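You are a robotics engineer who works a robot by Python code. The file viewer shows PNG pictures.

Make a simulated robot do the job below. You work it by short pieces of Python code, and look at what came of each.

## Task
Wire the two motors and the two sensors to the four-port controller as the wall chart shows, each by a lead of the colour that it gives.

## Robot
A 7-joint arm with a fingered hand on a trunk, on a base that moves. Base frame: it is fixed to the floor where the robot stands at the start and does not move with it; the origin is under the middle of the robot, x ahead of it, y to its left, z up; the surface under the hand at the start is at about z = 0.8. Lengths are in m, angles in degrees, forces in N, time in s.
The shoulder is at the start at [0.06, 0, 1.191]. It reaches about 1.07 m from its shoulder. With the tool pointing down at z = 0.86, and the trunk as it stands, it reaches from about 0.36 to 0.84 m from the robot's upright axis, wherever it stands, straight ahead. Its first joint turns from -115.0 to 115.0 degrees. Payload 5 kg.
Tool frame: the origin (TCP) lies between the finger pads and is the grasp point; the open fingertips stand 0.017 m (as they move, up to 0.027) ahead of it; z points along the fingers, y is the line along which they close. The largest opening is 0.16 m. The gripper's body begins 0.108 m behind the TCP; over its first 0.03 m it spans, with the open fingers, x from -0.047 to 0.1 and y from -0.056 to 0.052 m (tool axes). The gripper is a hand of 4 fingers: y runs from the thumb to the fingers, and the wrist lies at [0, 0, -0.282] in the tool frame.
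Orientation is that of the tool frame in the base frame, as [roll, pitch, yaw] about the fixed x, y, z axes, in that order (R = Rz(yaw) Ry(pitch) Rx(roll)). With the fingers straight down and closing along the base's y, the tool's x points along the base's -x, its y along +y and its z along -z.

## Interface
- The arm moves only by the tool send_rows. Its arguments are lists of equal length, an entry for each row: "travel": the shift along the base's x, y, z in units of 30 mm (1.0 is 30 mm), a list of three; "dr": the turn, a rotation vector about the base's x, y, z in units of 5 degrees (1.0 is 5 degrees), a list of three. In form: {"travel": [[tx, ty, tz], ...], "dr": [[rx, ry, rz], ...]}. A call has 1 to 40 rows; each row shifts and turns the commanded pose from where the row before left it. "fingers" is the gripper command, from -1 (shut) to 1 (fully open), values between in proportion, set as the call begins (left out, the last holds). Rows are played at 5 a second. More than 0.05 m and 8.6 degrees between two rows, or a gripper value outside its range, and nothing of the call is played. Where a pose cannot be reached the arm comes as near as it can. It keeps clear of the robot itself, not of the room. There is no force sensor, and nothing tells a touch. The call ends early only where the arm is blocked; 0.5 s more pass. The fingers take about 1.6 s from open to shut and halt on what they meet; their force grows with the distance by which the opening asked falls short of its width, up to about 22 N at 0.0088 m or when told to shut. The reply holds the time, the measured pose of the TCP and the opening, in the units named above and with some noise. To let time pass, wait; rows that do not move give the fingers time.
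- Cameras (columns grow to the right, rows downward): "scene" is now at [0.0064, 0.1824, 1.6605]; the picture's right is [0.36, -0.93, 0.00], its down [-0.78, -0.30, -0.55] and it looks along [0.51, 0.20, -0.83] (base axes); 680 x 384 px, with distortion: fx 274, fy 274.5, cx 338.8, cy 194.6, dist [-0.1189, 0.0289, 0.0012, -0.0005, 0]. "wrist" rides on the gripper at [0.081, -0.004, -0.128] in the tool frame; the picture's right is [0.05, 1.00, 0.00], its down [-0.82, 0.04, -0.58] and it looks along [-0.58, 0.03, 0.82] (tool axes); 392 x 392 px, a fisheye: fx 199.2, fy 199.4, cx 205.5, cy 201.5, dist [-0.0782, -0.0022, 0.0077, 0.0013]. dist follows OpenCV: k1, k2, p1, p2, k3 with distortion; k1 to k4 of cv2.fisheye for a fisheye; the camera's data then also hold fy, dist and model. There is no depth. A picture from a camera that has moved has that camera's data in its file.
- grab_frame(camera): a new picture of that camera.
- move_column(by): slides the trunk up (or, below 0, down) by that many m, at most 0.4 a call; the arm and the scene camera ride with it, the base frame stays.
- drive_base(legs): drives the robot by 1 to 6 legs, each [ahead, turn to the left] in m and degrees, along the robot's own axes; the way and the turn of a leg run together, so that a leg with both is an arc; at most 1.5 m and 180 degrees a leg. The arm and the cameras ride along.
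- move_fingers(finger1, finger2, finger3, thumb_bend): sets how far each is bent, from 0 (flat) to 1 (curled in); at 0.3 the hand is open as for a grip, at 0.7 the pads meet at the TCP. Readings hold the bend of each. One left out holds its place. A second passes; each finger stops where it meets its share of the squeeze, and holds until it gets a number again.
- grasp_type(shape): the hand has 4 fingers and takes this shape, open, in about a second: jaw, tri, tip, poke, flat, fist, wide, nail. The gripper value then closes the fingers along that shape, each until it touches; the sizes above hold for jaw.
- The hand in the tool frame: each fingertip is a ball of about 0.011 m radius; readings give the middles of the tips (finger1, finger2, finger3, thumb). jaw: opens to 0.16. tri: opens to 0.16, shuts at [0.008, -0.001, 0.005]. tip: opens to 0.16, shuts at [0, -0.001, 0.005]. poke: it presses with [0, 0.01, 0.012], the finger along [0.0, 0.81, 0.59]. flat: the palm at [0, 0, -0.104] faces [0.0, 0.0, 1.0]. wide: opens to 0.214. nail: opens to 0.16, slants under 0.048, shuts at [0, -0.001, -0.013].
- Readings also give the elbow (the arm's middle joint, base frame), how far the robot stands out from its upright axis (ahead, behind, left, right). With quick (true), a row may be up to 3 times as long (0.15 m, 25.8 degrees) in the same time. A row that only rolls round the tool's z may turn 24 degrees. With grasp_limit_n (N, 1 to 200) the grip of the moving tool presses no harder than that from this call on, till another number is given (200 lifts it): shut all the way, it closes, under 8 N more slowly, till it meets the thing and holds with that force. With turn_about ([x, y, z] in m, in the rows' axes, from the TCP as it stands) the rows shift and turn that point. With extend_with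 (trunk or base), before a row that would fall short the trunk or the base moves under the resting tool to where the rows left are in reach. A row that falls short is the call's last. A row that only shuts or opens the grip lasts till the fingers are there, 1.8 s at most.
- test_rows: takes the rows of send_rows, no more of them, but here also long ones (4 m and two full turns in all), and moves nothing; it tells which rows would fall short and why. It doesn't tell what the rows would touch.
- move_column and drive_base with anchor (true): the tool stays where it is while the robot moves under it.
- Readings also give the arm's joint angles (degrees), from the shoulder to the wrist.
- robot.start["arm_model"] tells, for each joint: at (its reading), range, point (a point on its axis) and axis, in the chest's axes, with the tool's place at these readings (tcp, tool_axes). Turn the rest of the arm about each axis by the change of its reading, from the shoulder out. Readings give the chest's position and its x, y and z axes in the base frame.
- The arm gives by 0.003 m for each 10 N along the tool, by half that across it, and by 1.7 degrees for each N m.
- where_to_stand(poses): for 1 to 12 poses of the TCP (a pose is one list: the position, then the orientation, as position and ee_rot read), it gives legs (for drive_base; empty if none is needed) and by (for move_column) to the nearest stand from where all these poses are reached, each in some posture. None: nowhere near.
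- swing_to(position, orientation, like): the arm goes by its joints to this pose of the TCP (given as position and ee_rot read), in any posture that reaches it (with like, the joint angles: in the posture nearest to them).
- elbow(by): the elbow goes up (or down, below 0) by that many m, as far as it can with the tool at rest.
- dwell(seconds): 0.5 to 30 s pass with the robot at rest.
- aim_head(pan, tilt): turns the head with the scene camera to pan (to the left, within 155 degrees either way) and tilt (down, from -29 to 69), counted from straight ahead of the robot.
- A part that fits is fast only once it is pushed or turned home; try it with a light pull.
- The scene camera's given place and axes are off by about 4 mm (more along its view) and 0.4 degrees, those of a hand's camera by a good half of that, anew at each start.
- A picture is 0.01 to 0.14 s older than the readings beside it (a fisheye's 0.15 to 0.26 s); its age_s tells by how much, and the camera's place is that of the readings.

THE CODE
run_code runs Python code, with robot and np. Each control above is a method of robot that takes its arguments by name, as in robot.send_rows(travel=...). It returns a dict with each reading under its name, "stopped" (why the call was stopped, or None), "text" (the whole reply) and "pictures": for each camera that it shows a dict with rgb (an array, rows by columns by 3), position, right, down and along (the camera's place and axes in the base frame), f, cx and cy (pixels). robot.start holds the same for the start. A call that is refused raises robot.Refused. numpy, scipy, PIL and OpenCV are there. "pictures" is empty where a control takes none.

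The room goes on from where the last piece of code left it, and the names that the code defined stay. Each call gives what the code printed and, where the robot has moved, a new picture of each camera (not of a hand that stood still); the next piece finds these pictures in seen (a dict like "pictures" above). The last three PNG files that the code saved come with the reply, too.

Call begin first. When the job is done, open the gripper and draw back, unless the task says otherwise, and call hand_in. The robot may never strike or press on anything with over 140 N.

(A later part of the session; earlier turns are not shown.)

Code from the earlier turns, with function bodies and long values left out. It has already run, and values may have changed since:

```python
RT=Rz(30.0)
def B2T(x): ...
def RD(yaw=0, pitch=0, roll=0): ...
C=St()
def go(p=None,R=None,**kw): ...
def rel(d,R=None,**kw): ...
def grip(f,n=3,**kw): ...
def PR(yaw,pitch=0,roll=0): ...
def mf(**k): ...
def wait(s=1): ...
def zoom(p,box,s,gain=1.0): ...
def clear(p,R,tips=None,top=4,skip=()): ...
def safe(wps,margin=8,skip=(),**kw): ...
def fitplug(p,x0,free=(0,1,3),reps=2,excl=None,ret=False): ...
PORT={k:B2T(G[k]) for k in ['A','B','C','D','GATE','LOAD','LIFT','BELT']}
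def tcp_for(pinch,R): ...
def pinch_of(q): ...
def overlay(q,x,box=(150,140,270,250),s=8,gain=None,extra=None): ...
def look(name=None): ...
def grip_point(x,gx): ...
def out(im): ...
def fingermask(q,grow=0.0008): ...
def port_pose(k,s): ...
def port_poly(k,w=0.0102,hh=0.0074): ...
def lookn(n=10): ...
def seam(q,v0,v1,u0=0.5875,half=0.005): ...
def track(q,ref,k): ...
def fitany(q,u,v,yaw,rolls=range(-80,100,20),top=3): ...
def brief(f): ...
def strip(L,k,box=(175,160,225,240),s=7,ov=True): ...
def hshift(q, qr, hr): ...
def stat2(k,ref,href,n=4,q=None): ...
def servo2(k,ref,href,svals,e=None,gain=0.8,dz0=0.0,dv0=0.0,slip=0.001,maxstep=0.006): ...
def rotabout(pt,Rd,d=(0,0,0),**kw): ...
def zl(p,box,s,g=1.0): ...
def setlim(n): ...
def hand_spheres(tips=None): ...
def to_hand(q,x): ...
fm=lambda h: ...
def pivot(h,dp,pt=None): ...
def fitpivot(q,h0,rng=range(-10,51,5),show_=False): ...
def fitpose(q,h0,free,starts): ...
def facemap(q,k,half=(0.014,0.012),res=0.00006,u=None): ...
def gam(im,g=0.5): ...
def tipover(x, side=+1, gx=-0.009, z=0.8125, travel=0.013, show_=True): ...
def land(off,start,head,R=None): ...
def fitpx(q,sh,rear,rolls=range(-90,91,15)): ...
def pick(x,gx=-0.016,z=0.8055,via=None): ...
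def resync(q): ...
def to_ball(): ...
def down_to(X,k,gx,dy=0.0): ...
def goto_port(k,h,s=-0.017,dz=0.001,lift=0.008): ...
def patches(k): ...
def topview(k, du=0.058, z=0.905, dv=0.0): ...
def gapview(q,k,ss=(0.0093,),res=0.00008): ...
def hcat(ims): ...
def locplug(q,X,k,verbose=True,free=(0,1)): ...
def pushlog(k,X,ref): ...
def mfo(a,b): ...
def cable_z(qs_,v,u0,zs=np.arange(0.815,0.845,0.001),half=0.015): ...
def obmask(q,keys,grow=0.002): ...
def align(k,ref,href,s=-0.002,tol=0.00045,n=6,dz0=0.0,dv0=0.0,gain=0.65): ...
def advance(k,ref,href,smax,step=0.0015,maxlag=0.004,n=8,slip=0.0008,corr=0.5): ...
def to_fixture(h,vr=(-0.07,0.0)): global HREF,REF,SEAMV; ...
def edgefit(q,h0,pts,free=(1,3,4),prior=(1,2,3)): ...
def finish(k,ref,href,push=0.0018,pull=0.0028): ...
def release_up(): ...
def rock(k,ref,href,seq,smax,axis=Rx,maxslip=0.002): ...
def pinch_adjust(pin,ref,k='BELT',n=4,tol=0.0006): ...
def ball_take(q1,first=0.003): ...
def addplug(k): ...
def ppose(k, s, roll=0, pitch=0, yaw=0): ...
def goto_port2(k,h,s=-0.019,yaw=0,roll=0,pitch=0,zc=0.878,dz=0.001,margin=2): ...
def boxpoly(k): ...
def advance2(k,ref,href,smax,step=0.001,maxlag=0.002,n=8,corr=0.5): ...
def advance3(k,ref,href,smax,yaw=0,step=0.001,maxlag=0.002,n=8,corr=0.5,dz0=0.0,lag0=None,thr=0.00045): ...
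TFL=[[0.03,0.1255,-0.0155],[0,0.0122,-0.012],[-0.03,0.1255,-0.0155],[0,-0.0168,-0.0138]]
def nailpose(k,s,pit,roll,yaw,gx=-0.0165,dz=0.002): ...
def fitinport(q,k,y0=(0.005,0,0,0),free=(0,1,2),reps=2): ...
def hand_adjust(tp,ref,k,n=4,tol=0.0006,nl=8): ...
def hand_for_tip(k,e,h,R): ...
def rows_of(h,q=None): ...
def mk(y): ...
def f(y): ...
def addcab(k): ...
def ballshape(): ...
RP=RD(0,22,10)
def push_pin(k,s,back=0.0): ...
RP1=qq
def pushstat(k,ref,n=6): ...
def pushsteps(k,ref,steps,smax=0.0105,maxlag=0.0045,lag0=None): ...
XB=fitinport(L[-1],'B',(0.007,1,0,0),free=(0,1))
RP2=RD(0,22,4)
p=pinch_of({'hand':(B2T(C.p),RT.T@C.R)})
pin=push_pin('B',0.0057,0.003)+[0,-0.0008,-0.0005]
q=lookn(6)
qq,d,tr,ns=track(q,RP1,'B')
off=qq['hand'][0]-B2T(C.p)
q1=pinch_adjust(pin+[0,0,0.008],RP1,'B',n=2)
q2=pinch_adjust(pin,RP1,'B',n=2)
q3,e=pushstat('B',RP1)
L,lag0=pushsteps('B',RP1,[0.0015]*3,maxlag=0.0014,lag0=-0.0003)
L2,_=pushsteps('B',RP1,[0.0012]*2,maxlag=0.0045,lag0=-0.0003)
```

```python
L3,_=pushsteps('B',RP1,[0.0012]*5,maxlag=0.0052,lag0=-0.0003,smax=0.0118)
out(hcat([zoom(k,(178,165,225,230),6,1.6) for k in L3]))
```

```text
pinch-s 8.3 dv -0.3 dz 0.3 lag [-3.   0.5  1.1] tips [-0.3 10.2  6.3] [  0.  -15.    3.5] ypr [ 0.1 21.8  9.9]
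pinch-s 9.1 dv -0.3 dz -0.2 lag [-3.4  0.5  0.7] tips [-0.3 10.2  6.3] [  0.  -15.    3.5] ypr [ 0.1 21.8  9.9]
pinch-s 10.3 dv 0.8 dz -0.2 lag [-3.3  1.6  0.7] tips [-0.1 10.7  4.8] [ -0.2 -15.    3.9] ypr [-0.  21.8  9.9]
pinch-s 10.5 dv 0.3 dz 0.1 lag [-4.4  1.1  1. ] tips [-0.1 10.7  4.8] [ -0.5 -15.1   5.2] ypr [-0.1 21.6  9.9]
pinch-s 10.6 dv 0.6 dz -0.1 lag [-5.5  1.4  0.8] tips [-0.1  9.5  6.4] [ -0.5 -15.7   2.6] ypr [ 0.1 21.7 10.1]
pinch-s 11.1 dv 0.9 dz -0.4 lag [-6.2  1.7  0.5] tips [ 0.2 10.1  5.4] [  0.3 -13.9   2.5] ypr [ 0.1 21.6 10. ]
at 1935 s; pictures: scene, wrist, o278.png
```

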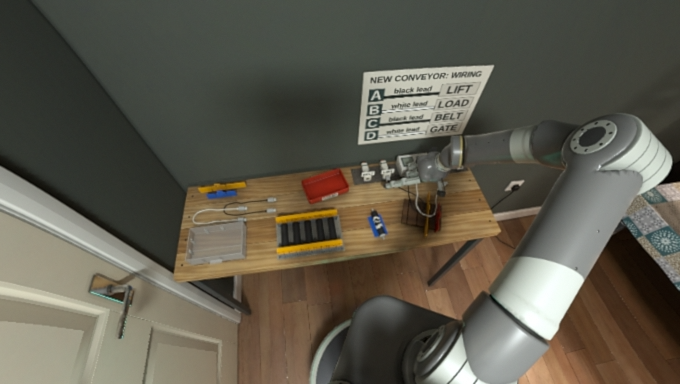

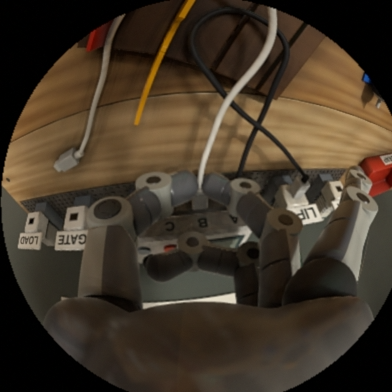

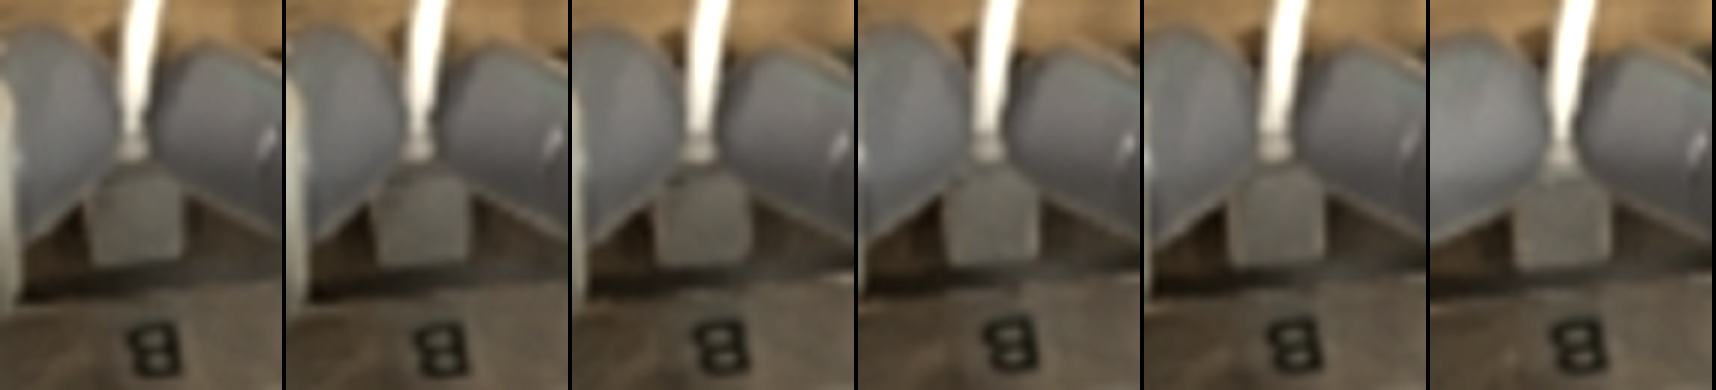

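```python
rel([-0.0055,0,0],step=0.002,verbose=False); pushstat('B',RP1)
rel([-0.003,0,0],step=0.002,verbose=False); pushstat('B',RP1)
rel([0.001,0,0],step=0.002,verbose=False)
mfo(0.68,0.66); pushstat('B',RP1)
rel([-0.003,0,0.012],step=0.003,verbose=False); rel([-0.018,0,0.045],step=0.008,verbose=False)
safe([([0.62,-0.215,0.925],RD(0,10,0),0.008)],margin=3,dstep=4); mfo(0.55,0.55)
R=RD(0,0,0); safe([([0.6965,-0.21,0.925],R,0.01),([0.6965,-0.21,0.915],R,0.01)],margin=3); qt=lookn(14)
for k,s in (('B',0.0093),('A',0.0093),('LIFT',0.0093)):
    x,rms,fv=fitplug(qt,port_pose(k,s),free=(0,1,3),excl=fingermask(qt)); print(k,(x[0]-PORT[k][0]+0.0093)*1e3,x,rms)
print(seam(qt,-0.27,-0.24))
out(hcat([gapview(qt,'LIFT'),gapview(qt,'A'),gapview(qt,'B')])); out(zoom(qt,(0,0,392,392),3,1.2))
```

```text
pinch-s 10.1 dv 0.1 dz -0.0 lag [-1.7  0.9  0.9] tips [-0.1 10.6  5.5] [  0.6 -11.6  -0.3] ypr [ 0.1 22.   9.9]
pinch-s 9.4 dv 0.7 dz 0.3 lag [0.5 1.5 1.1] tips [0.3 9.9 5.3] [ -0.6 -12.9   0.3] ypr [ 0.1 22.1  9.9]
{'finger2': 0.68, 'thumb_bend': 0.66} w 0.1355 bend [0.0, 0.69, 1.0, 0.66] tips [[0.0301, 0.126, -0.0166], [-0.0002, 0.0126, 0.0063], [-0.0295, -0.0255, -0.0522], [-0.0007, -0.0197, 0.005]] 
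pinch-s 9.3 dv -0.6 dz 0.7 lag [-0.5  0.2  1.6] tips [-0.7 14.8  6.7] [ -0.7 -19.7   5. ] ypr [ 0.1 22.   9.9]
clear [(50.3, 'f2tip', 'ctrl'), (50.9, 'thtip', 'ctrl')]
t 1943.9 uvz [ 0.6199 -0.2155  0.9248] ypr [-0.2 10.   0.3] cmd [ 0.62  -0.215  0.925] w 0.137 J [12.7, 41.1, 29.8, 102.2, -38.1, 39.5, -98.4] stop None
{'finger2': 0.55, 'thumb_bend': 0.55} w 0.1579 bend [0.0, 0.56, 1.0, 0.55] tips [[0.0301, 0.126, -0.0166], [-0.0005, 0.0387, 0.0073], [-0.0295, -0.0255, -0.0522], [-0.0005, -0.0427, 0.0034]] 
clear [(20.5, 'wrist', 'wall'), (23.2, 'f2tip', 'ctrl')]
t 1947.3 uvz [ 0.698  -0.2105  0.913 ] ypr [-0.  -0.1  0.1] cmd [ 0.6965 -0.21    0.915 ] w 0.1579 J [1.0, 55.5, 25.9, 73.7, -43.6, 66.5, -109.0] stop None
B 9.22349832793892 [ 0.6784 -0.2225  0.8361  0.3855  0.      0.    ] 6.48457656767022
A 8.152392898388008 [ 0.6775 -0.1931  0.8361 -0.8654  0.      0.    ] 7.441299200091661
LIFT 8.7298728904486 [ 0.6786 -0.12    0.8361  1.8197  0.      0.    ] 13.15723744743219
(0.5883874051095226, 2.8500238653094518e-05)
at 1948 s; pictures: scene, wrist, o279.png, o280.png
```

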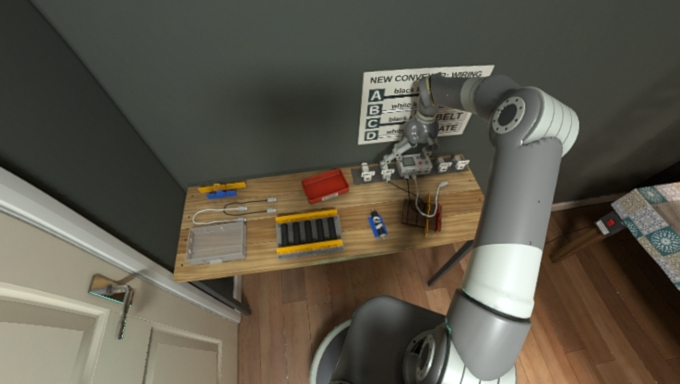

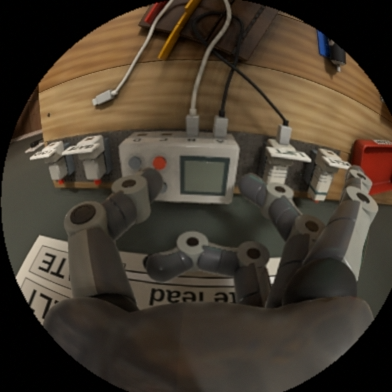

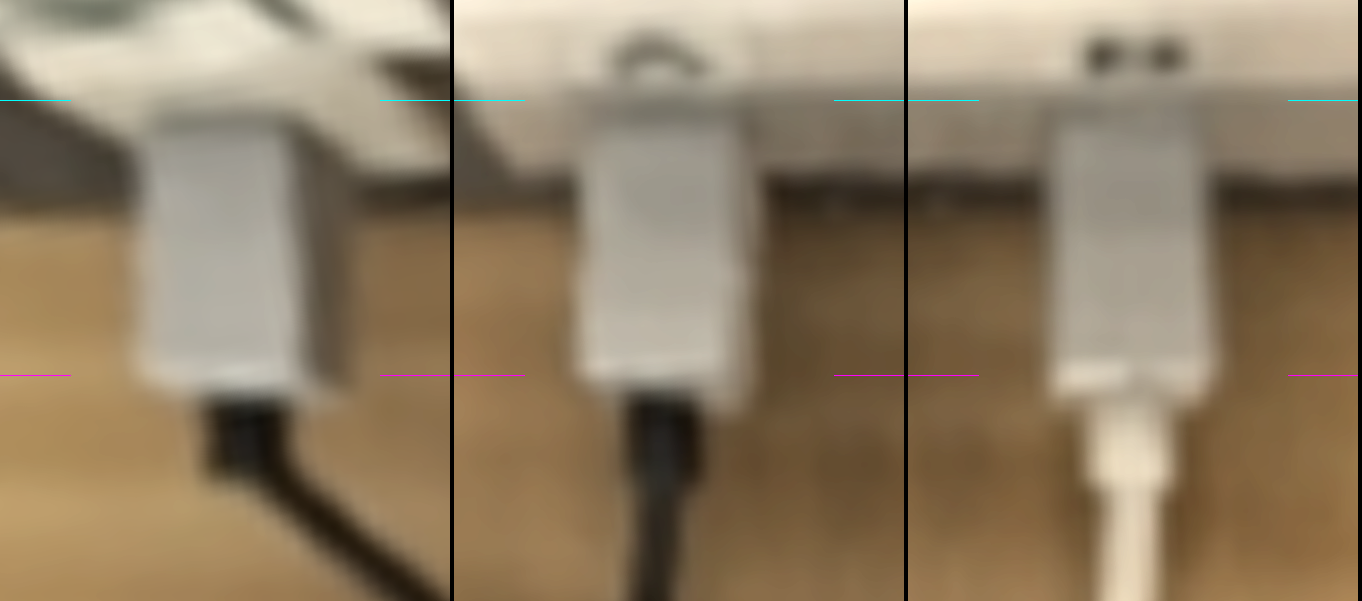

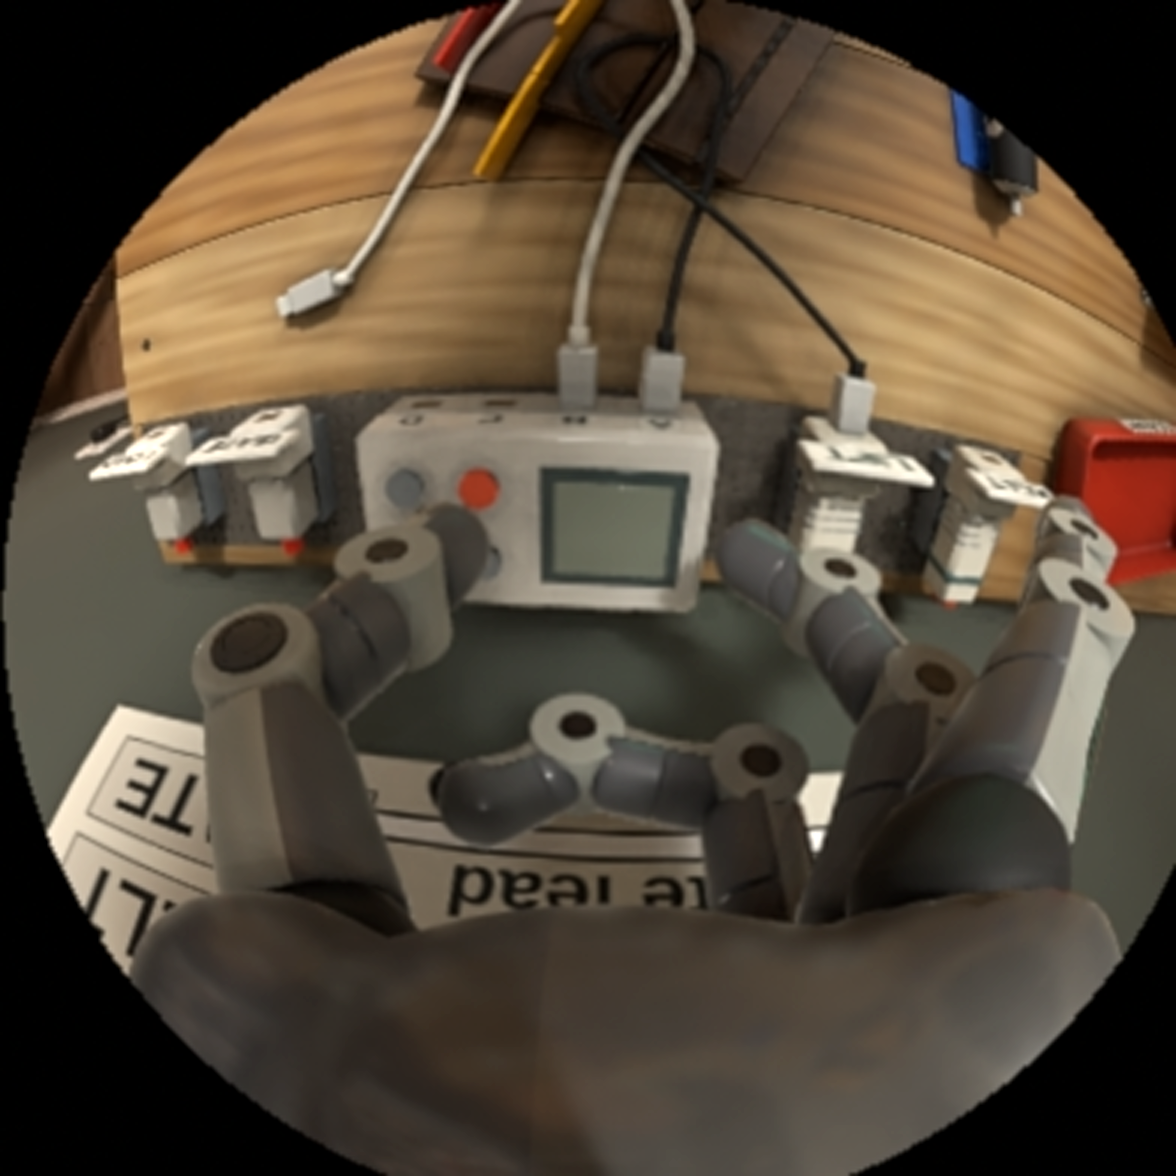

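```python
addplug('B'); addcab('B')
hN=np.r_[0.0118,-0.001,-0.0115,0,-30,0]
for k in ('LOAD','C','D','GATE','BELT'):
    print(k)
    for yaw,pit,roll in ((0,25,0),(3,25,3),(0,30,0),(3,30,3),(5,30,4),(3,35,3),(-3,30,3)):
        R=RD(yaw,pit,roll); h=np.r_[PR(0,-pit,0)@[0.016,0,-0.0035]+[0,-0.001,0],0,-pit,0]
        print('  ',yaw,pit,roll,[clear(hand_for_tip(k,[s,0,0],h,R),R,tips=TFL,top=2) for s in(0.0045,0.0093)])
resync(qt); safe([([0.64,-0.25,0.93],None,0.01),([0.63,-0.36,0.92],RD(-20,0,0),0.012)],margin=4)
C.last=robot.grasp_type(shape='nail'); grip(-0.79,6)
q=lookn(8); out(zoom(q,(0,0,392,392),3,1.2))
```

```text
LOAD
   0 25 0 [[(-5.3, 'f3', 'ctrl'), (7.5, 'f3', 'GATElab')], [(-5.4, 'f3', 'ctrl'), (6.1, 'f3', 'GATElab')]]
   3 25 3 [[(0.5, 'f3', 'ctrl'), (11.1, 'f3', 'GATElab')], [(-2.2, 'f3', 'ctrl'), (8.7, 'f3', 'GATElab')]]
   0 30 0 [[(-4.3, 'f3', 'ctrl'), (9.4, 'f3', 'GATElab')], [(-5.4, 'f3', 'ctrl'), (7.5, 'f3', 'GATElab')]]
   3 30 3 [[(2.9, 'f3', 'ctrl'), (13.0, 'f3', 'GATElab')], [(-0.2, 'f3', 'ctrl'), (10.2, 'thtip', 'LOAD')]]
   5 30 4 [[(7.7, 'f3', 'ctrl'), (14.5, 'thtip', 'LOAD')], [(4.1, 'f3', 'ctrl'), (9.7, 'thtip', 'LOADlab')]]
   3 35 3 [[(5.6, 'f3', 'ctrl'), (15.0, 'f3', 'GATElab')], [(2.1, 'f3', 'ctrl'), (11.2, 'thtip', 'LOAD')]]
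   -3 30 3 [[(-2.3, 'f3', 'ctrl'), (9.1, 'f3', 'GATElab')], [(-2.3, 'f3', 'ctrl'), (8.6, 'f3', 'GATElab')]]
C
   0 25 0 [[(-8.2, 'f3', 'LIFTlab'), (-0.2, 'f1', 'cabLIFT')], [(-13.0, 'f3', 'LIFTlab'), (-4.6, 'f1', 'cabLIFT')]]
   3 25 3 [[(-1.6, 'f3', 'LIFTlab'), (4.1, 'f2', 'plugB')], [(-6.3, 'f3', 'LIFTlab'), (2.8, 'f2', 'plugB')]]
   0 30 0 [[(-5.8, 'f3', 'LIFTlab'), (-0.6, 'f1', 'cabLIFT')], [(-10.6, 'f3', 'LIFTlab'), (-5.4, 'f1', 'cabLIFT')]]
   3 30 3 [[(1.1, 'f3', 'LIFTlab'), (4.1, 'f2', 'plugB')], [(-3.5, 'f3', 'LIFTlab'), (2.4, 'f2', 'plugB')]]
   5 30 4 [[(5.1, 'f2', 'plugB'), (5.8, 'f3', 'LIFTlab')], [(1.3, 'f3', 'LIFTlab'), (3.3, 'f2', 'plugB')]]
   3 35 3 [[(3.9, 'f3', 'LIFTlab'), (4.2, 'f2', 'plugB')], [(-0.6, 'f3', 'LIFTlab'), (2.0, 'f2', 'plugB')]]
   -3 30 3 [[(-7.4, 'f3', 'LIFTlab'), (-3.1, 'f1', 'cabLIFT')], [(-7.4, 'f3', 'LIFTlab'), (-3.7, 'f1', 'cabLIFT')]]
D
   0 25 0 [[(-3.1, 'f3', 'LIFTlab'), (6.8, 'f3', 'ctrl')], [(-3.5, 'f3', 'LIFTlab'), (5.9, 'f3', 'ctrl')]]
   3 25 3 [[(2.3, 'f3', 'LIFTlab'), (10.3, 'f3', 'ctrl')], [(-0.5, 'f3', 'LIFTlab'), (8.7, 'f3', 'ctrl')]]
   0 30 0 [[(-2.1, 'f3', 'LIFTlab'), (8.7, 'f3', 'ctrl')], [(-3.5, 'f3', 'LIFTlab'), (7.0, 'f3', 'ctrl')]]
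   3 30 3 [[(4.4, 'f3', 'LIFTlab'), (12.2, 'f3', 'ctrl')], [(1.2, 'f3', 'LIFTlab'), (10.0, 'f3', 'ctrl')]]
   5 30 4 [[(9.0, 'f3', 'LIFTlab'), (14.2, 'thtip', 'ctrl')], [(5.4, 'f3', 'LIFTlab'), (9.4, 'thtip', 'ctrl')]]
   3 35 3 [[(6.9, 'f3', 'LIFTlab'), (14.3, 'f3', 'ctrl')], [(3.3, 'f3', 'LIFTlab'), (11.0, 'thtip', 'ctrl')]]
   -3 30 3 [[(-1.4, 'f3', 'LIFTlab'), (9.4, 'f3', 'ctrl')], [(-1.4, 'f3', 'LIFTlab'), (9.2, 'f3', 'ctrl')]]
GATE
   0 25 0 [[(-9.4, 'f3', 'ctrl'), (-0.2, 'f1', 'cabB')], [(-13.7, 'f3', 'ctrl'), (-4.6, 'f1', 'cabB')]]
   3 25 3 [[(-2.3, 'f3', 'ctrl'), (9.0, 'f1', 'cabB')], [(-6.3, 'f3', 'ctrl'), (5.1, 'f1', 'cabB')]]
   0 30 0 [[(-7.0, 'f3', 'ctrl'), (-0.6, 'f1', 'cabB')], [(-11.8, 'f3', 'ctrl'), (-5.3, 'f1', 'cabB')]]
   3 30 3 [[(0.6, 'f3', 'ctrl'), (7.7, 'f1', 'cabB')], [(-3.4, 'f3', 'ctrl'), (3.5, 'f1', 'cabB')]]
   5 30 4 [[(5.3, 'f3', 'ctrl'), (12.9, 'f1', 'cabB')], [(1.2, 'f3', 'ctrl'), (8.8, 'f1', 'cabB')]]
   3 35 3 [[(3.5, 'f3', 'ctrl'), (6.6, 'f1', 'cabB')], [(-0.5, 'f3', 'ctrl'), (2.1, 'f1', 'cabB')]]
   -3 30 3 [[(-5.4, 'f3', 'ctrl'), (-3.1, 'f1', 'cabB')], [(-5.4, 'f3', 'ctrl'), (-3.7, 'f1', 'cabB')]]
BELT
   0 25 0 [[(7.0, 'f1', 'trayN'), (14.7, 'thtip', 'BELT')], [(3.8, 'f1', 'trayN'), (9.9, 'thtip', 'BELT')]]
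   3 25 3 [[(14.2, 'thtip', 'BELT'), (14.6, 'thtip', 'BELTlab')], [(9.5, 'thtip', 'BELT'), (9.8, 'thtip', 'BELTlab')]]
   0 30 0 [[(5.3, 'f1', 'trayN'), (15.7, 'thtip', 'BELT')], [(1.6, 'f1', 'trayN'), (11.0, 'thtip', 'BELT')]]
   3 30 3 [[(14.9, 'f1', 'trayN'), (15.2, 'thtip', 'BELT')], [(10.5, 'thtip', 'BELT'), (10.9, 'thtip', 'BELTlab')]]
   5 30 4 [[(14.9, 'thtip', 'BELT'), (15.0, 'thtip', 'BELTlab')], [(10.2, 'thtip', 'BELTlab'), (10.3, 'thtip', 'BELT')]]
   3 35 3 [[(13.1, 'f1', 'trayN'), (16.2, 'thtip', 'BELT')], [(9.2, 'f1', 'trayN'), (11.5, 'thtip', 'BELT')]]
   -3 30 3 [[(5.8, 'f1', 'trayN'), (16.0, 'f2tip', 'BELT')], [(4.7, 'f1', 'trayN'), (11.2, 'f2tip', 'BELT')]]
clear [(23.1, 'f2tip', 'ctrl'), (26.0, 'thtip', 'ctrl')]
t 1951.7 uvz [ 0.6288 -0.3596  0.9202] ypr [-19.7  -0.4   0.3] cmd [ 0.63 -0.36  0.92] w 0.1579 J [13.2, 53.2, 22.0, 75.0, -38.7, 65.7, -105.6] stop None
f -0.79 w 0.017 bend [0.02, 0.71, 0.01, 0.56] tips [[0.03, 0.122, -0.0131], [0.0001, 0.0188, -0.0122], [-0.0304, 0.1256, -0.0152], [0.0002, -0.0215, -0.0144]]
at 1957 s; pictures: scene, wrist, o281.png
```

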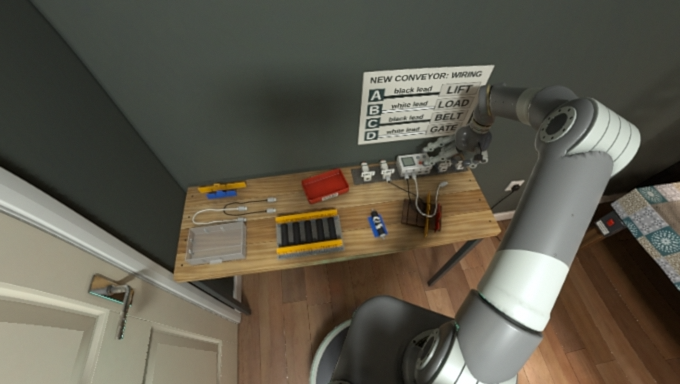

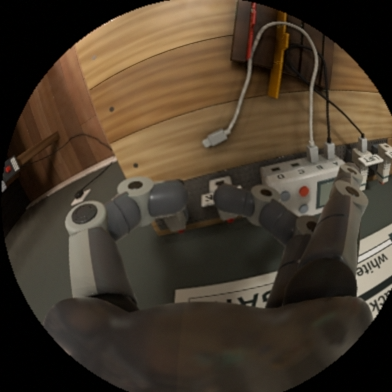

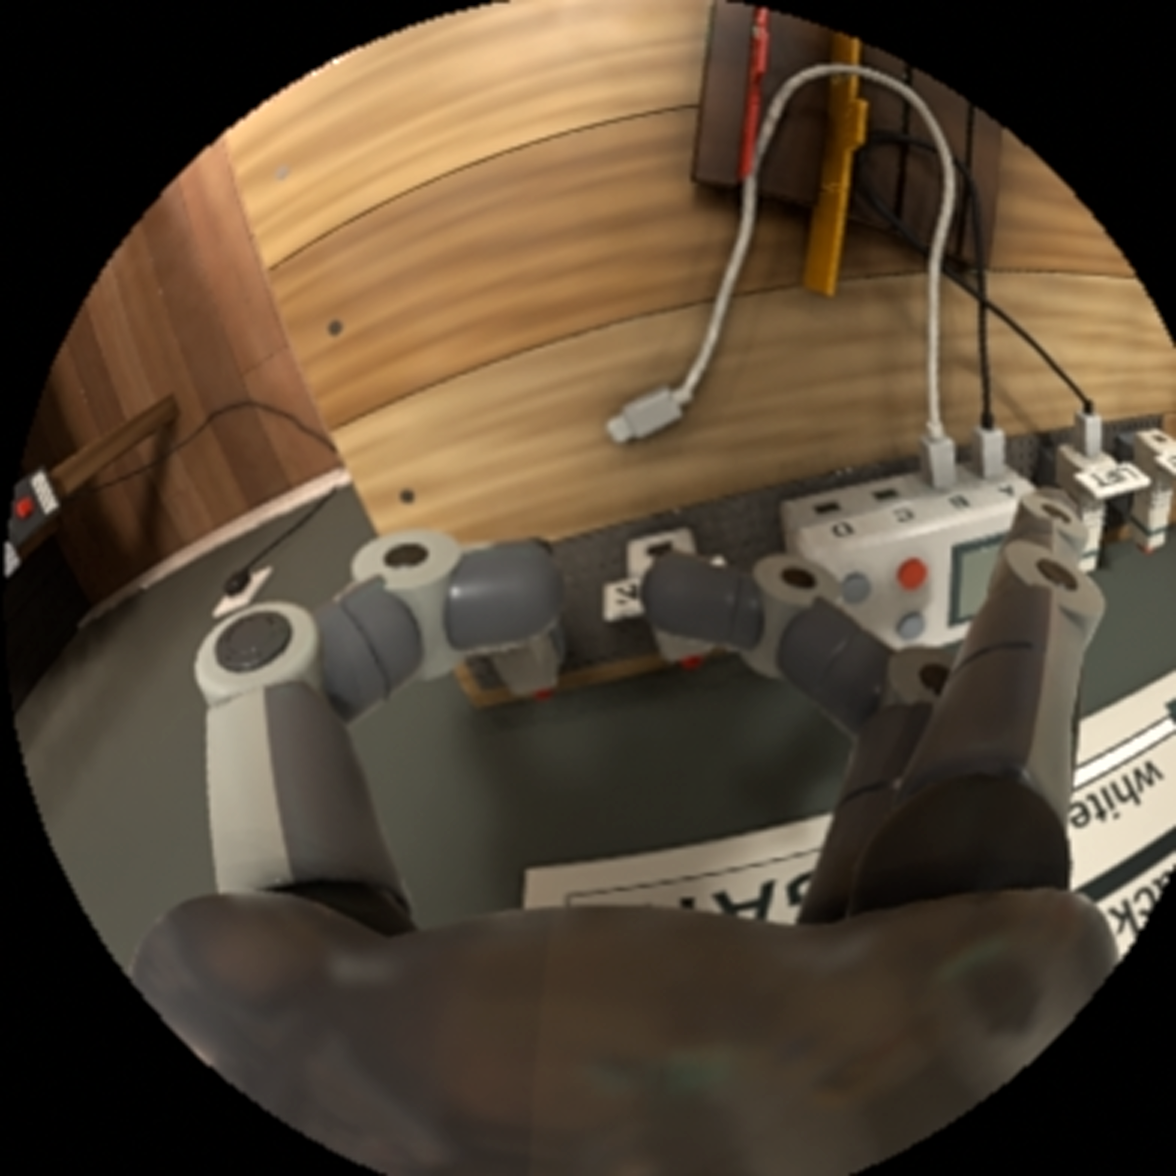

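```python
xW=fitpx(q,(210,141.5),(226,134)); out(overlay(q,xW,box=(185,110,255,165),s=12))
g=grip_point(xW,-0.016)
for yaw in (xW[3],xW[3]-180,-30,-20,-10,0):
  for pit,roll in ((0,0),(30,5)):
    R=RD(yaw,pit,roll); print(round(yaw),pit,clear(np.r_[g[:2],0.8085 if pit else 0.8055],R,skip=(('f2tip','table'),('thtip','table'),('f2','table'),('th','table')),top=3))
```

```text
7.2 [  0.6309  -0.3498   0.807  -76.3967   0.      15.    ]
7.2 [  0.6308  -0.3498   0.808  -75.8567   0.      30.    ]
7.2 [  0.6311  -0.35     0.8056 -76.3086   0.       0.    ]
-76 0 [(-27.7, 'f1', 'ctrl'), (-14.4, 'f3', 'GATE'), (-9.0, 'f2', 'GATElab')]
-76 30 [(-41.3, 'f1', 'ctrl'), (-12.3, 'f2', 'ctrl'), (1.5, 'f1', 'plate')]
-256 0 [(-11.6, 'th', 'GATElab'), (-0.2, 'th', 'GATE'), (6.3, 'th', 'ctrl')]
-256 30 [(-23.5, 'th', 'GATE'), (-6.3, 'th', 'GATElab'), (-6.0, 'cam', 'LOADlab')]
-30 0 [(-44.5, 'f3', 'ctrl'), (-12.0, 'f1', 'plugB'), (-10.7, 'f1', 'cabB')]
-30 30 [(-32.3, 'f3', 'ctrl'), (-12.7, 'f1', 'cabB'), (-2.4, 'f1', 'plugB')]
-20 0 [(-30.7, 'f3', 'ctrl'), (-10.7, 'f1', 'cabB'), (6.7, 'f3', 'plate')]
-20 30 [(-18.7, 'f3', 'ctrl'), (-2.1, 'f1', 'cabB'), (0.3, 'f3', 'plugB')]
-10 0 [(-11.9, 'f3', 'plugB'), (-10.9, 'f3', 'ctrl'), (4.8, 'f1', 'cabB')]
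-10 30 [(-3.8, 'f3', 'plugB'), (1.1, 'f3', 'ctrl'), (4.5, 'f3', 'cabB')]
0 0 [(-12.2, 'f3', 'plugB'), (-8.8, 'f3', 'cabB'), (2.4, 'f3', 'plugA')]
0 30 [(1.0, 'f1', 'yellow'), (2.9, 'f3', 'cabB'), (3.2, 'f3', 'plugB')]
at 1957 s; pictures: o282.png
```

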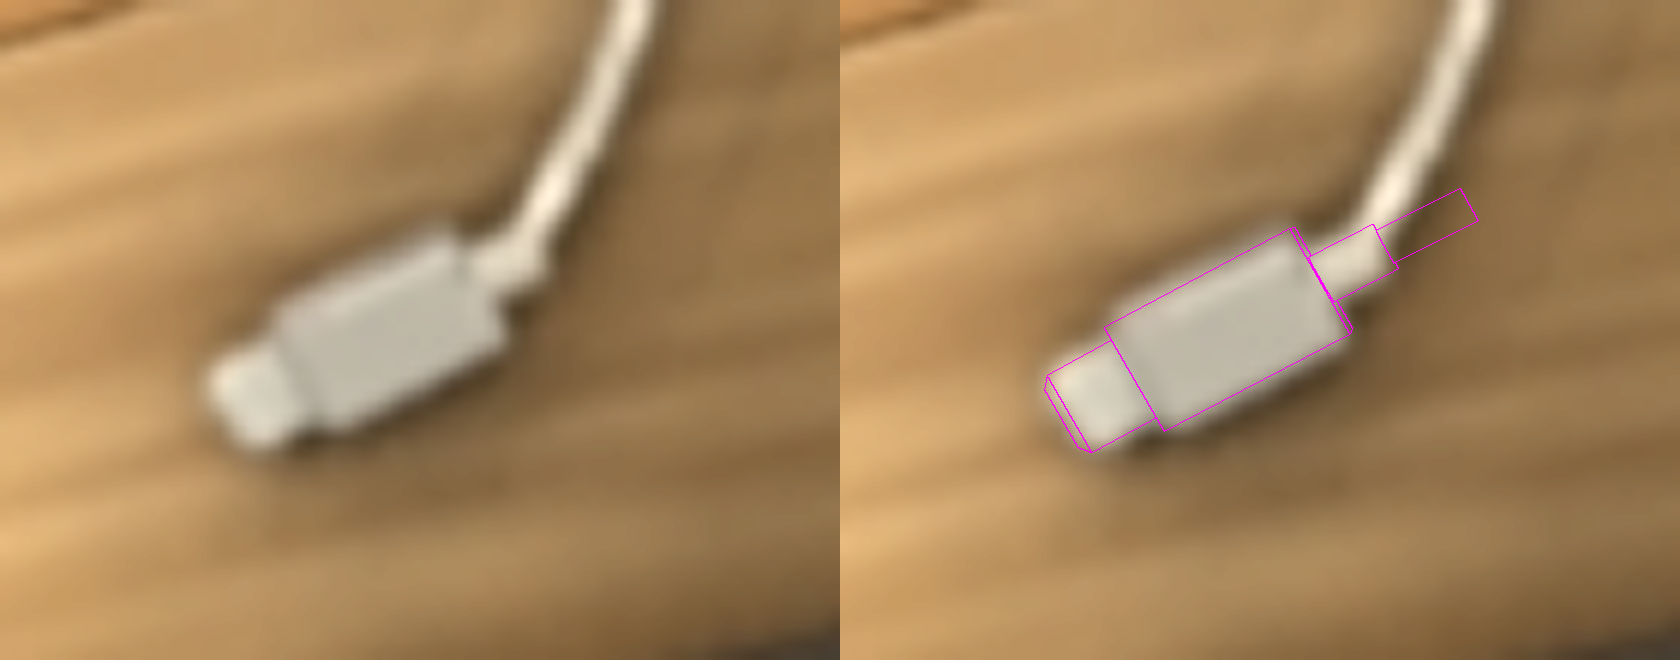

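```python
SK=(('f2tip','table'),('thtip','table'),('f2','table'),('th','table'))
res=[]
for gx in (-0.011,-0.016):
  g=grip_point(xW,gx)
  for yaw in range(-260,-199,10):
    for roll in (0,-8,-15,8):
      for pit in (0,-10,10):
        R=RD(yaw,pit,roll); c=clear(np.r_[g[:2],0.806],R,skip=SK,top=1)[0]; res.append((gx,yaw,roll,pit,c))
for r in res:
    if r[4][0]>4 and r[1]<=-220: print(r)
print(C.last['joint angles'] if 'joint angles' in C.last else [k for k in C.last])
```

```text
[13.1, 53.2, 22.0, 75.0, -38.7, 65.6, -105.6]
at 1957 s; pictures: none, as the robot has not moved
```

```python
for yaw in range(-260,-199,10):
    print(yaw,sorted([(r[4],r[0],r[2],r[3]) for r in res if r[1]==yaw],reverse=True)[:3])
g=grip_point(xW,-0.014)
for yaw in (-256,-240,-230,-220): 
    for roll in (0,-8,-15): print(yaw,roll,clear(np.r_[g[:2],0.806],RD(yaw,0,roll),skip=SK,top=4))
```

```text
-260 [((-3.3, 'th', 'GATElab'), -0.016, 8, -10), ((-6.4, 'th', 'GATElab'), -0.011, 8, -10), ((-7.0, 'th', 'GATElab'), -0.016, 0, -10)]
-250 [((-3.0, 'th', 'ctrl'), -0.016, 8, 0), ((-5.1, 'th', 'ctrl'), -0.011, 0, -10), ((-5.2, 'th', 'GATElab'), -0.016, 0, 0)]
-240 [((-5.5, 'th', 'ctrl'), -0.016, 8, 10), ((-5.6, 'th', 'ctrl'), -0.011, 0, 0), ((-6.0, 'th', 'GATElab'), -0.016, 0, 10)]
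-230 [((-7.1, 'th', 'ctrl'), -0.011, 0, 10), ((-8.0, 'f1', 'table'), -0.011, -8, 0), ((-8.0, 'f1', 'table'), -0.016, -8, 0)]
-220 [((0.6, 'th', 'ctrl'), -0.016, 0, -10), ((-0.6, 'th', 'ctrl'), -0.011, 0, -10), ((-4.0, 'th', 'ctrl'), -0.016, 8, -10)]
-210 [((7.1, 'th', 'ctrl'), -0.016, 8, -10), ((5.9, 'th', 'ctrl'), -0.011, 8, -10), ((5.7, 'f3', 'table'), -0.011, 0, -10)]
-200 [((19.0, 'th', 'ctrl'), -0.016, 8, -10), ((17.8, 'th', 'ctrl'), -0.011, 8, -10), ((9.6, 'th', 'ctrl'), -0.016, 8, 0)]
-256 0 [(-12.9, 'th', 'GATElab'), (-1.8, 'th', 'GATE'), (7.8, 'th', 'ctrl'), (9.1, 'f1', 'table')]
-256 -8 [(-14.4, 'th', 'GATElab'), (-8.0, 'f1', 'table'), (-6.4, 'f3', 'table'), (-3.1, 'th', 'GATE')]
-256 -15 [(-22.9, 'f1', 'table'), (-21.8, 'f3', 'table'), (-9.3, 'th', 'GATElab'), (-0.8, 'th', 'GATE')]
-240 0 [(-8.6, 'th', 'ctrl'), (1.9, 'th', 'GATElab'), (9.1, 'f1', 'table'), (11.2, 'f3', 'table')]
-240 -8 [(-8.0, 'f1', 'table'), (-6.4, 'f3', 'table'), (-3.9, 'th', 'ctrl'), (0.0, 'th', 'GATElab')]
-240 -15 [(-22.9, 'f1', 'table'), (-21.8, 'f3', 'table'), (0.1, 'th', 'GATElab'), (4.0, 'th', 'ctrl')]
-230 0 [(-15.3, 'th', 'ctrl'), (9.1, 'f1', 'table'), (10.9, 'th', 'GATElab'), (11.2, 'f3', 'table')]
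-230 -8 [(-8.0, 'f1', 'table'), (-7.3, 'th', 'ctrl'), (-6.4, 'f3', 'table'), (8.9, 'th', 'GATElab')]
-230 -15 [(-22.9, 'f1', 'table'), (-21.8, 'f3', 'table'), (2.4, 'th', 'ctrl'), (8.0, 'th', 'GATElab')]
-220 0 [(-7.5, 'th', 'ctrl'), (9.1, 'f1', 'table'), (11.2, 'f3', 'table'), (19.6, 'th', 'plate')]
-220 -8 [(-8.0, 'f1', 'table'), (-6.4, 'f3', 'table'), (-1.9, 'th', 'ctrl'), (17.4, 'th', 'GATElab')]
-220 -15 [(-22.9, 'f1', 'table'), (-21.8, 'f3', 'table'), (5.2, 'th', 'ctrl'), (15.9, 'th', 'GATElab')]
at 1957 s; pictures: none, as the robot has not moved
```

```python
grip(-0.60,4); print(C.last['fingertips'])
RV=RD(-205,-5,4)
gW=xW[:3]+PR(xW[3])@[-0.0135,-0.0008,0]
print(clear(np.r_[gW[:2],0.806],RV,skip=SK,top=4))
resync(look())
safe([([0.58,-0.37,0.93],None,0.012),(None,RD(-110,0,0)),(None,RV)],margin=6,dstep=8)
safe([(np.r_[gW[:2],0.90],None,0.012),(np.r_[gW[:2],0.828],None,0.008)],margin=3)
q=lookn(6); x2,rms,fv=fitplug(q,xW,excl=fingermask(q)); print(x2,rms,q['hand'][0])
def nails_poly(q):
    t,R=q['hand']; H=hand_spheres(); o=[]
    for k in('f2tip','thtip'):
        c=t+R@H[k][1][0]; c[2]=0.806; d=R[:,0]*[1,1,0]; o.append(np.array([c-0.005*d,c+0.005*d]))
    return o
out(overlay(q,x2,box=(160,130,250,220),s=9,extra=nails_poly(q))); out(zoom(q,(0,0,392,392),3,1.2))
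```

```text
f -0.6 w 0.0317 bend [0.03, 0.67, 0.01, 0.52] tips [[0.03, 0.122, -0.0131], [-0.0008, 0.027, -0.0114], [-0.0304, 0.1256, -0.0152], [-0.0007, -0.0288, -0.0141]] 
[[0.03, 0.122, -0.0131], [-0.0008, 0.027, -0.0114], [-0.0304, 0.1256, -0.0152], [-0.0007, -0.0288, -0.0141]]
[(7.0, 'th', 'ctrl'), (17.2, 'f3', 'table'), (20.1, 'f1', 'table'), (24.0, 'th', 'plate')]
clear [(52.8, 'f3', 'wall'), (56.4, 'f1', 'wall')]
t 1965.2 uvz [ 0.5797 -0.3693  0.9291] ypr [154.7  -4.9   4.1] cmd [ 0.58 -0.37  0.93] w 0.0317 J [-14.3, 44.2, -21.7, 91.5, 4.1, 49.2, 58.9] stop None
clear [(8.9, 'th', 'ctrl'), (24.1, 'thtip', 'table')]
t 1968.5 uvz [ 0.6251 -0.3383  0.829 ] ypr [155.   -4.8   4.2] cmd [ 0.627  -0.3369  0.828 ] w 0.0317 J [-16.5, 56.8, -19.2, 84.2, 8.4, 43.2, 64.5] stop None
[  0.6323  -0.3504   0.807  -73.8742   0.      15.    ] 14.592247542150103 [ 0.6254 -0.3384  0.8291]
at 1969 s; pictures: scene, wrist, o283.png, o284.png
```

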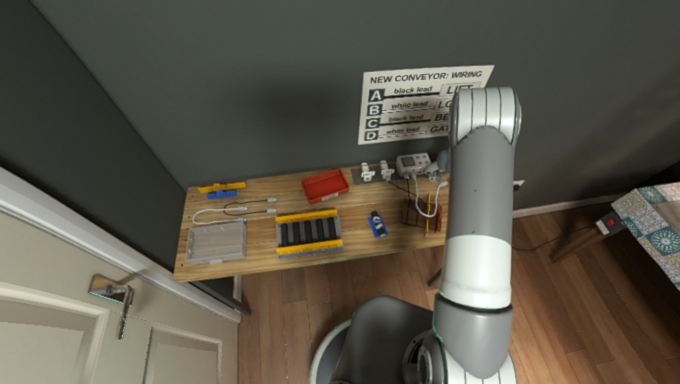

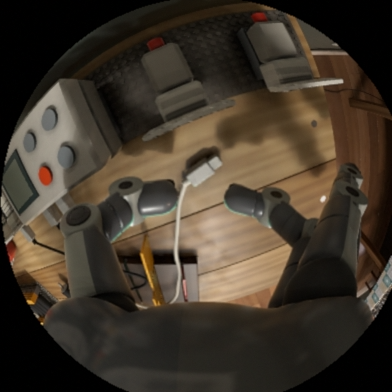

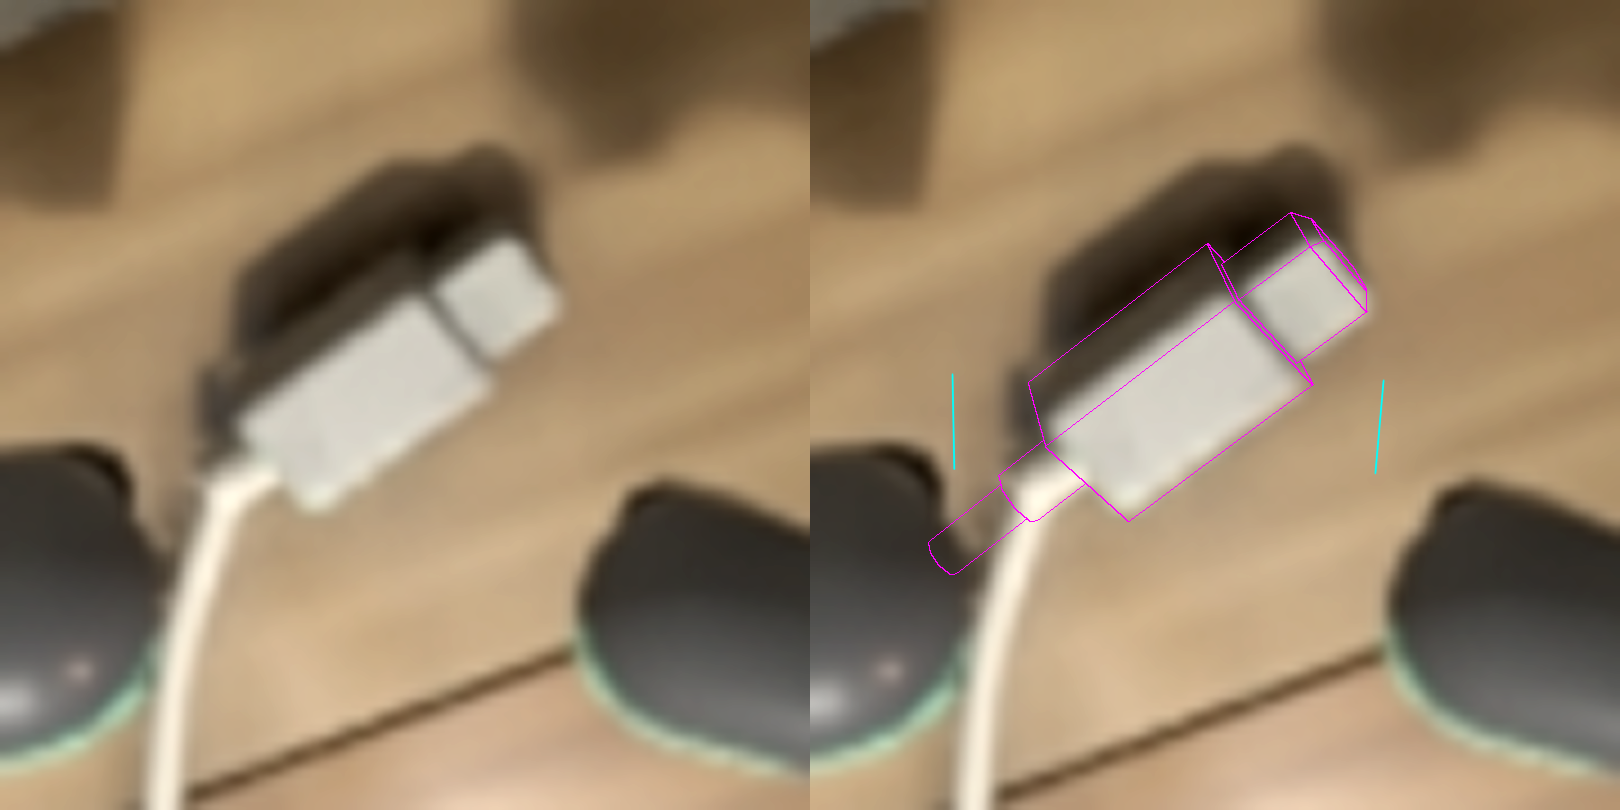

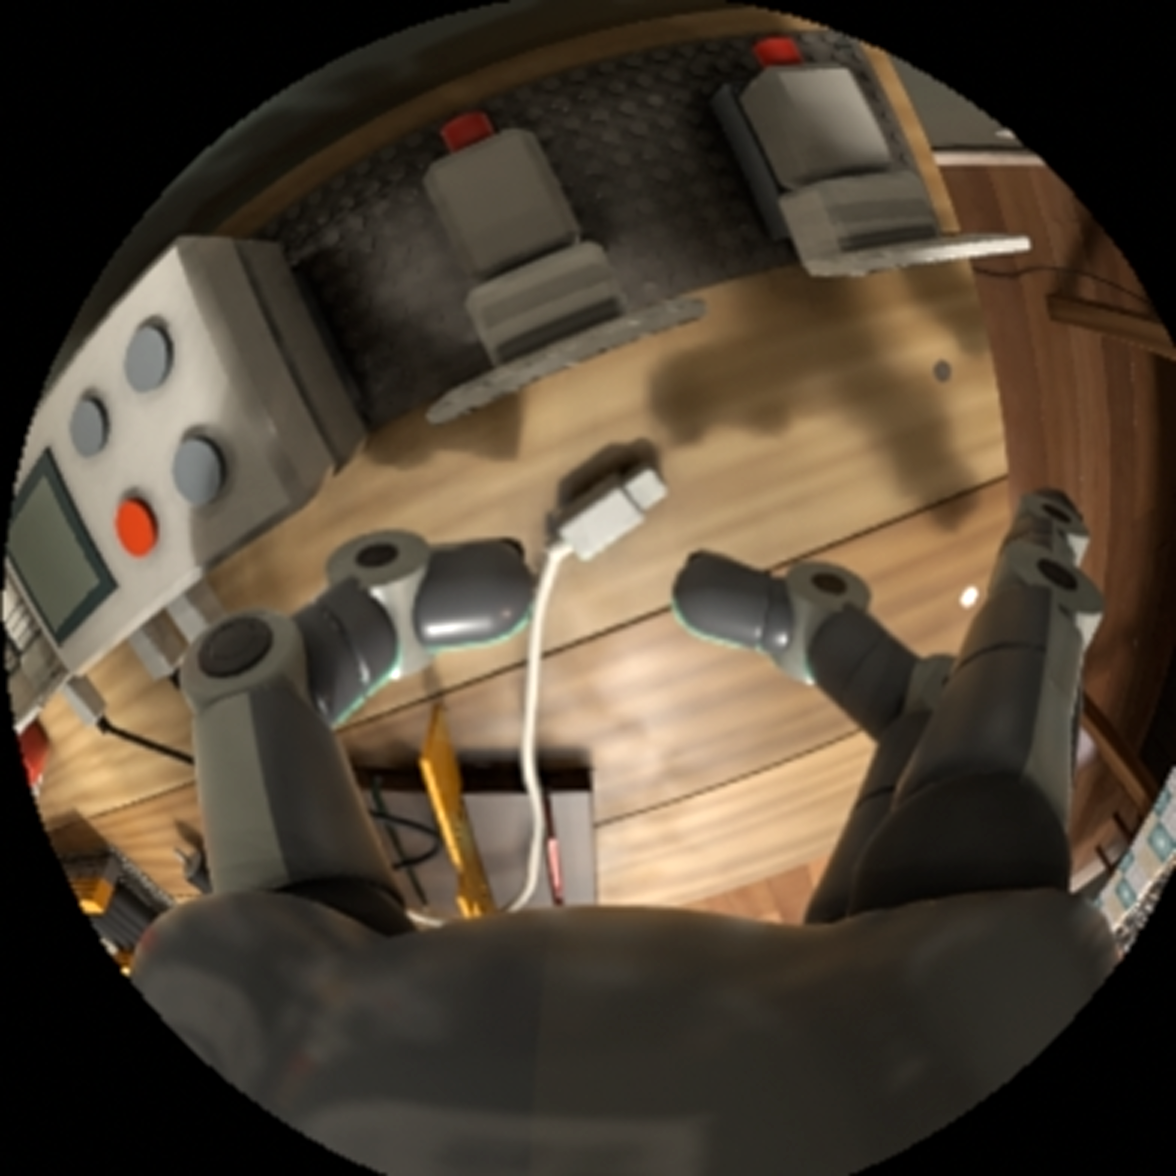

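```python
t,R=q['hand']; d=-R[:,0]*[1,1,0]*0.0015
rel(d+[0,0,0.8135-t[2]],step=0.004,verbose=False); q=look(); rel([0,0,0.8058-q['hand'][0][2]],step=0.003,verbose=False); q0=look(); print(q0['hand'][0])
L=[q0]
grip(-0.75,4,grasp_limit_n=5); L.append(look())
grip(-1,8); L.append(look()); L.append(look())
out(hcat([zoom(k,(160,150,250,230),5,1.4) for k in L]))
```

```text
[ 0.6251 -0.3373  0.8061]
f -0.75 w 0.0197 bend [0.02, 0.71, 0.02, 0.56] tips [[0.0301, 0.1236, -0.0147], [0.0002, 0.0199, -0.0122], [-0.0304, 0.1256, -0.0152], [-0.0002, -0.0229, -0.0141]] 
f -1 w 0.0059 bend [0.14, 0.73, 0.1, 0.59] tips [[0.03, 0.1101, -0.004], [0.0005, 0.0129, -0.0113], [-0.0295, 0.1144, -0.0057], [0.0003, -0.0167, -0.0135]]
at 1977 s; pictures: scene, wrist, o285.png
```

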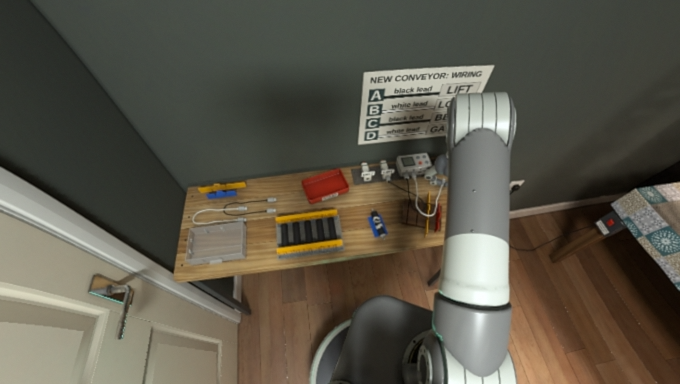

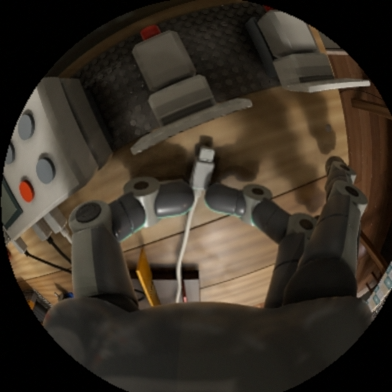

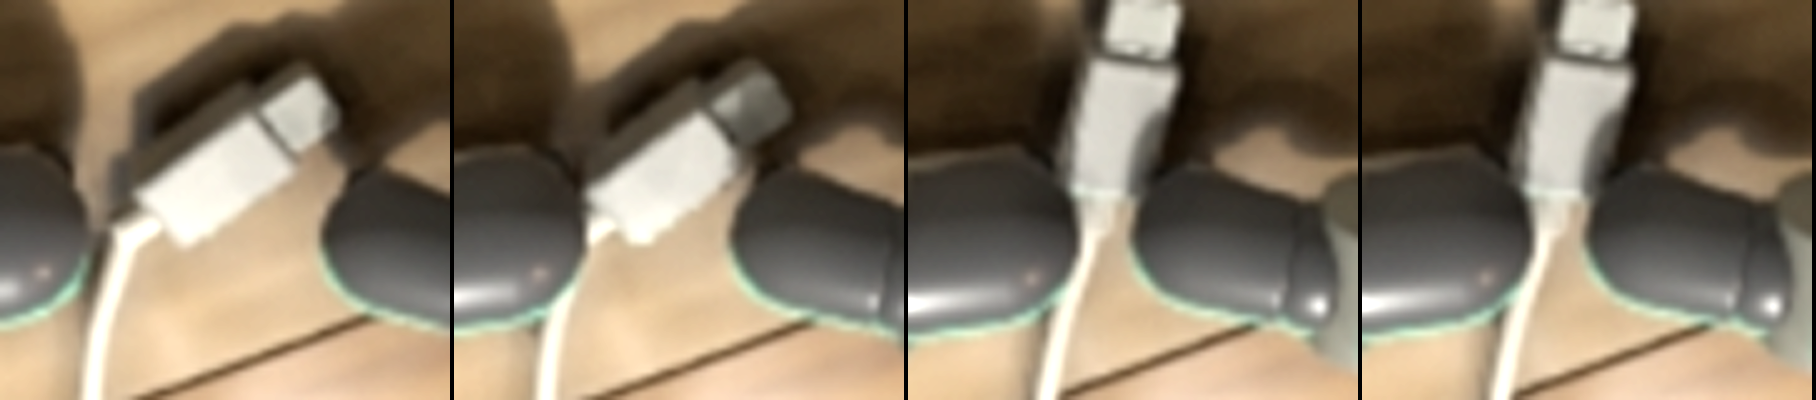

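```python
grip(-0.79,4); q=lookn(6)
x2=fitany(q,*(q['hand'][0]+PR(-28)@[0.021,0,0])[:2],-30,rolls=(0,))
g=grip_point(x2,-0.011); e=g-q['hand'][0]; print(e,clear(np.r_[g[:2],0.806],RV,skip=SK,top=2))
out(overlay(q,x2,box=(160,130,250,220),s=9,extra=nails_poly(q)))
```

```text
f -0.79 w 0.0167 bend [0.05, 0.71, 0.01, 0.56] tips [[0.03, 0.1188, -0.0094], [0.0004, 0.0194, -0.0123], [-0.03, 0.1237, -0.0141], [0.0002, -0.0211, -0.0136]] 
8.4 [  0.6429  -0.3489   0.8056 -42.1651   0.       0.    ]
[ 0.0096 -0.0042 -0.    ] [(2.5, 'th', 'ctrl'), (16.2, 'f1', 'table')]
at 1980 s; pictures: scene, wrist, o286.png
```

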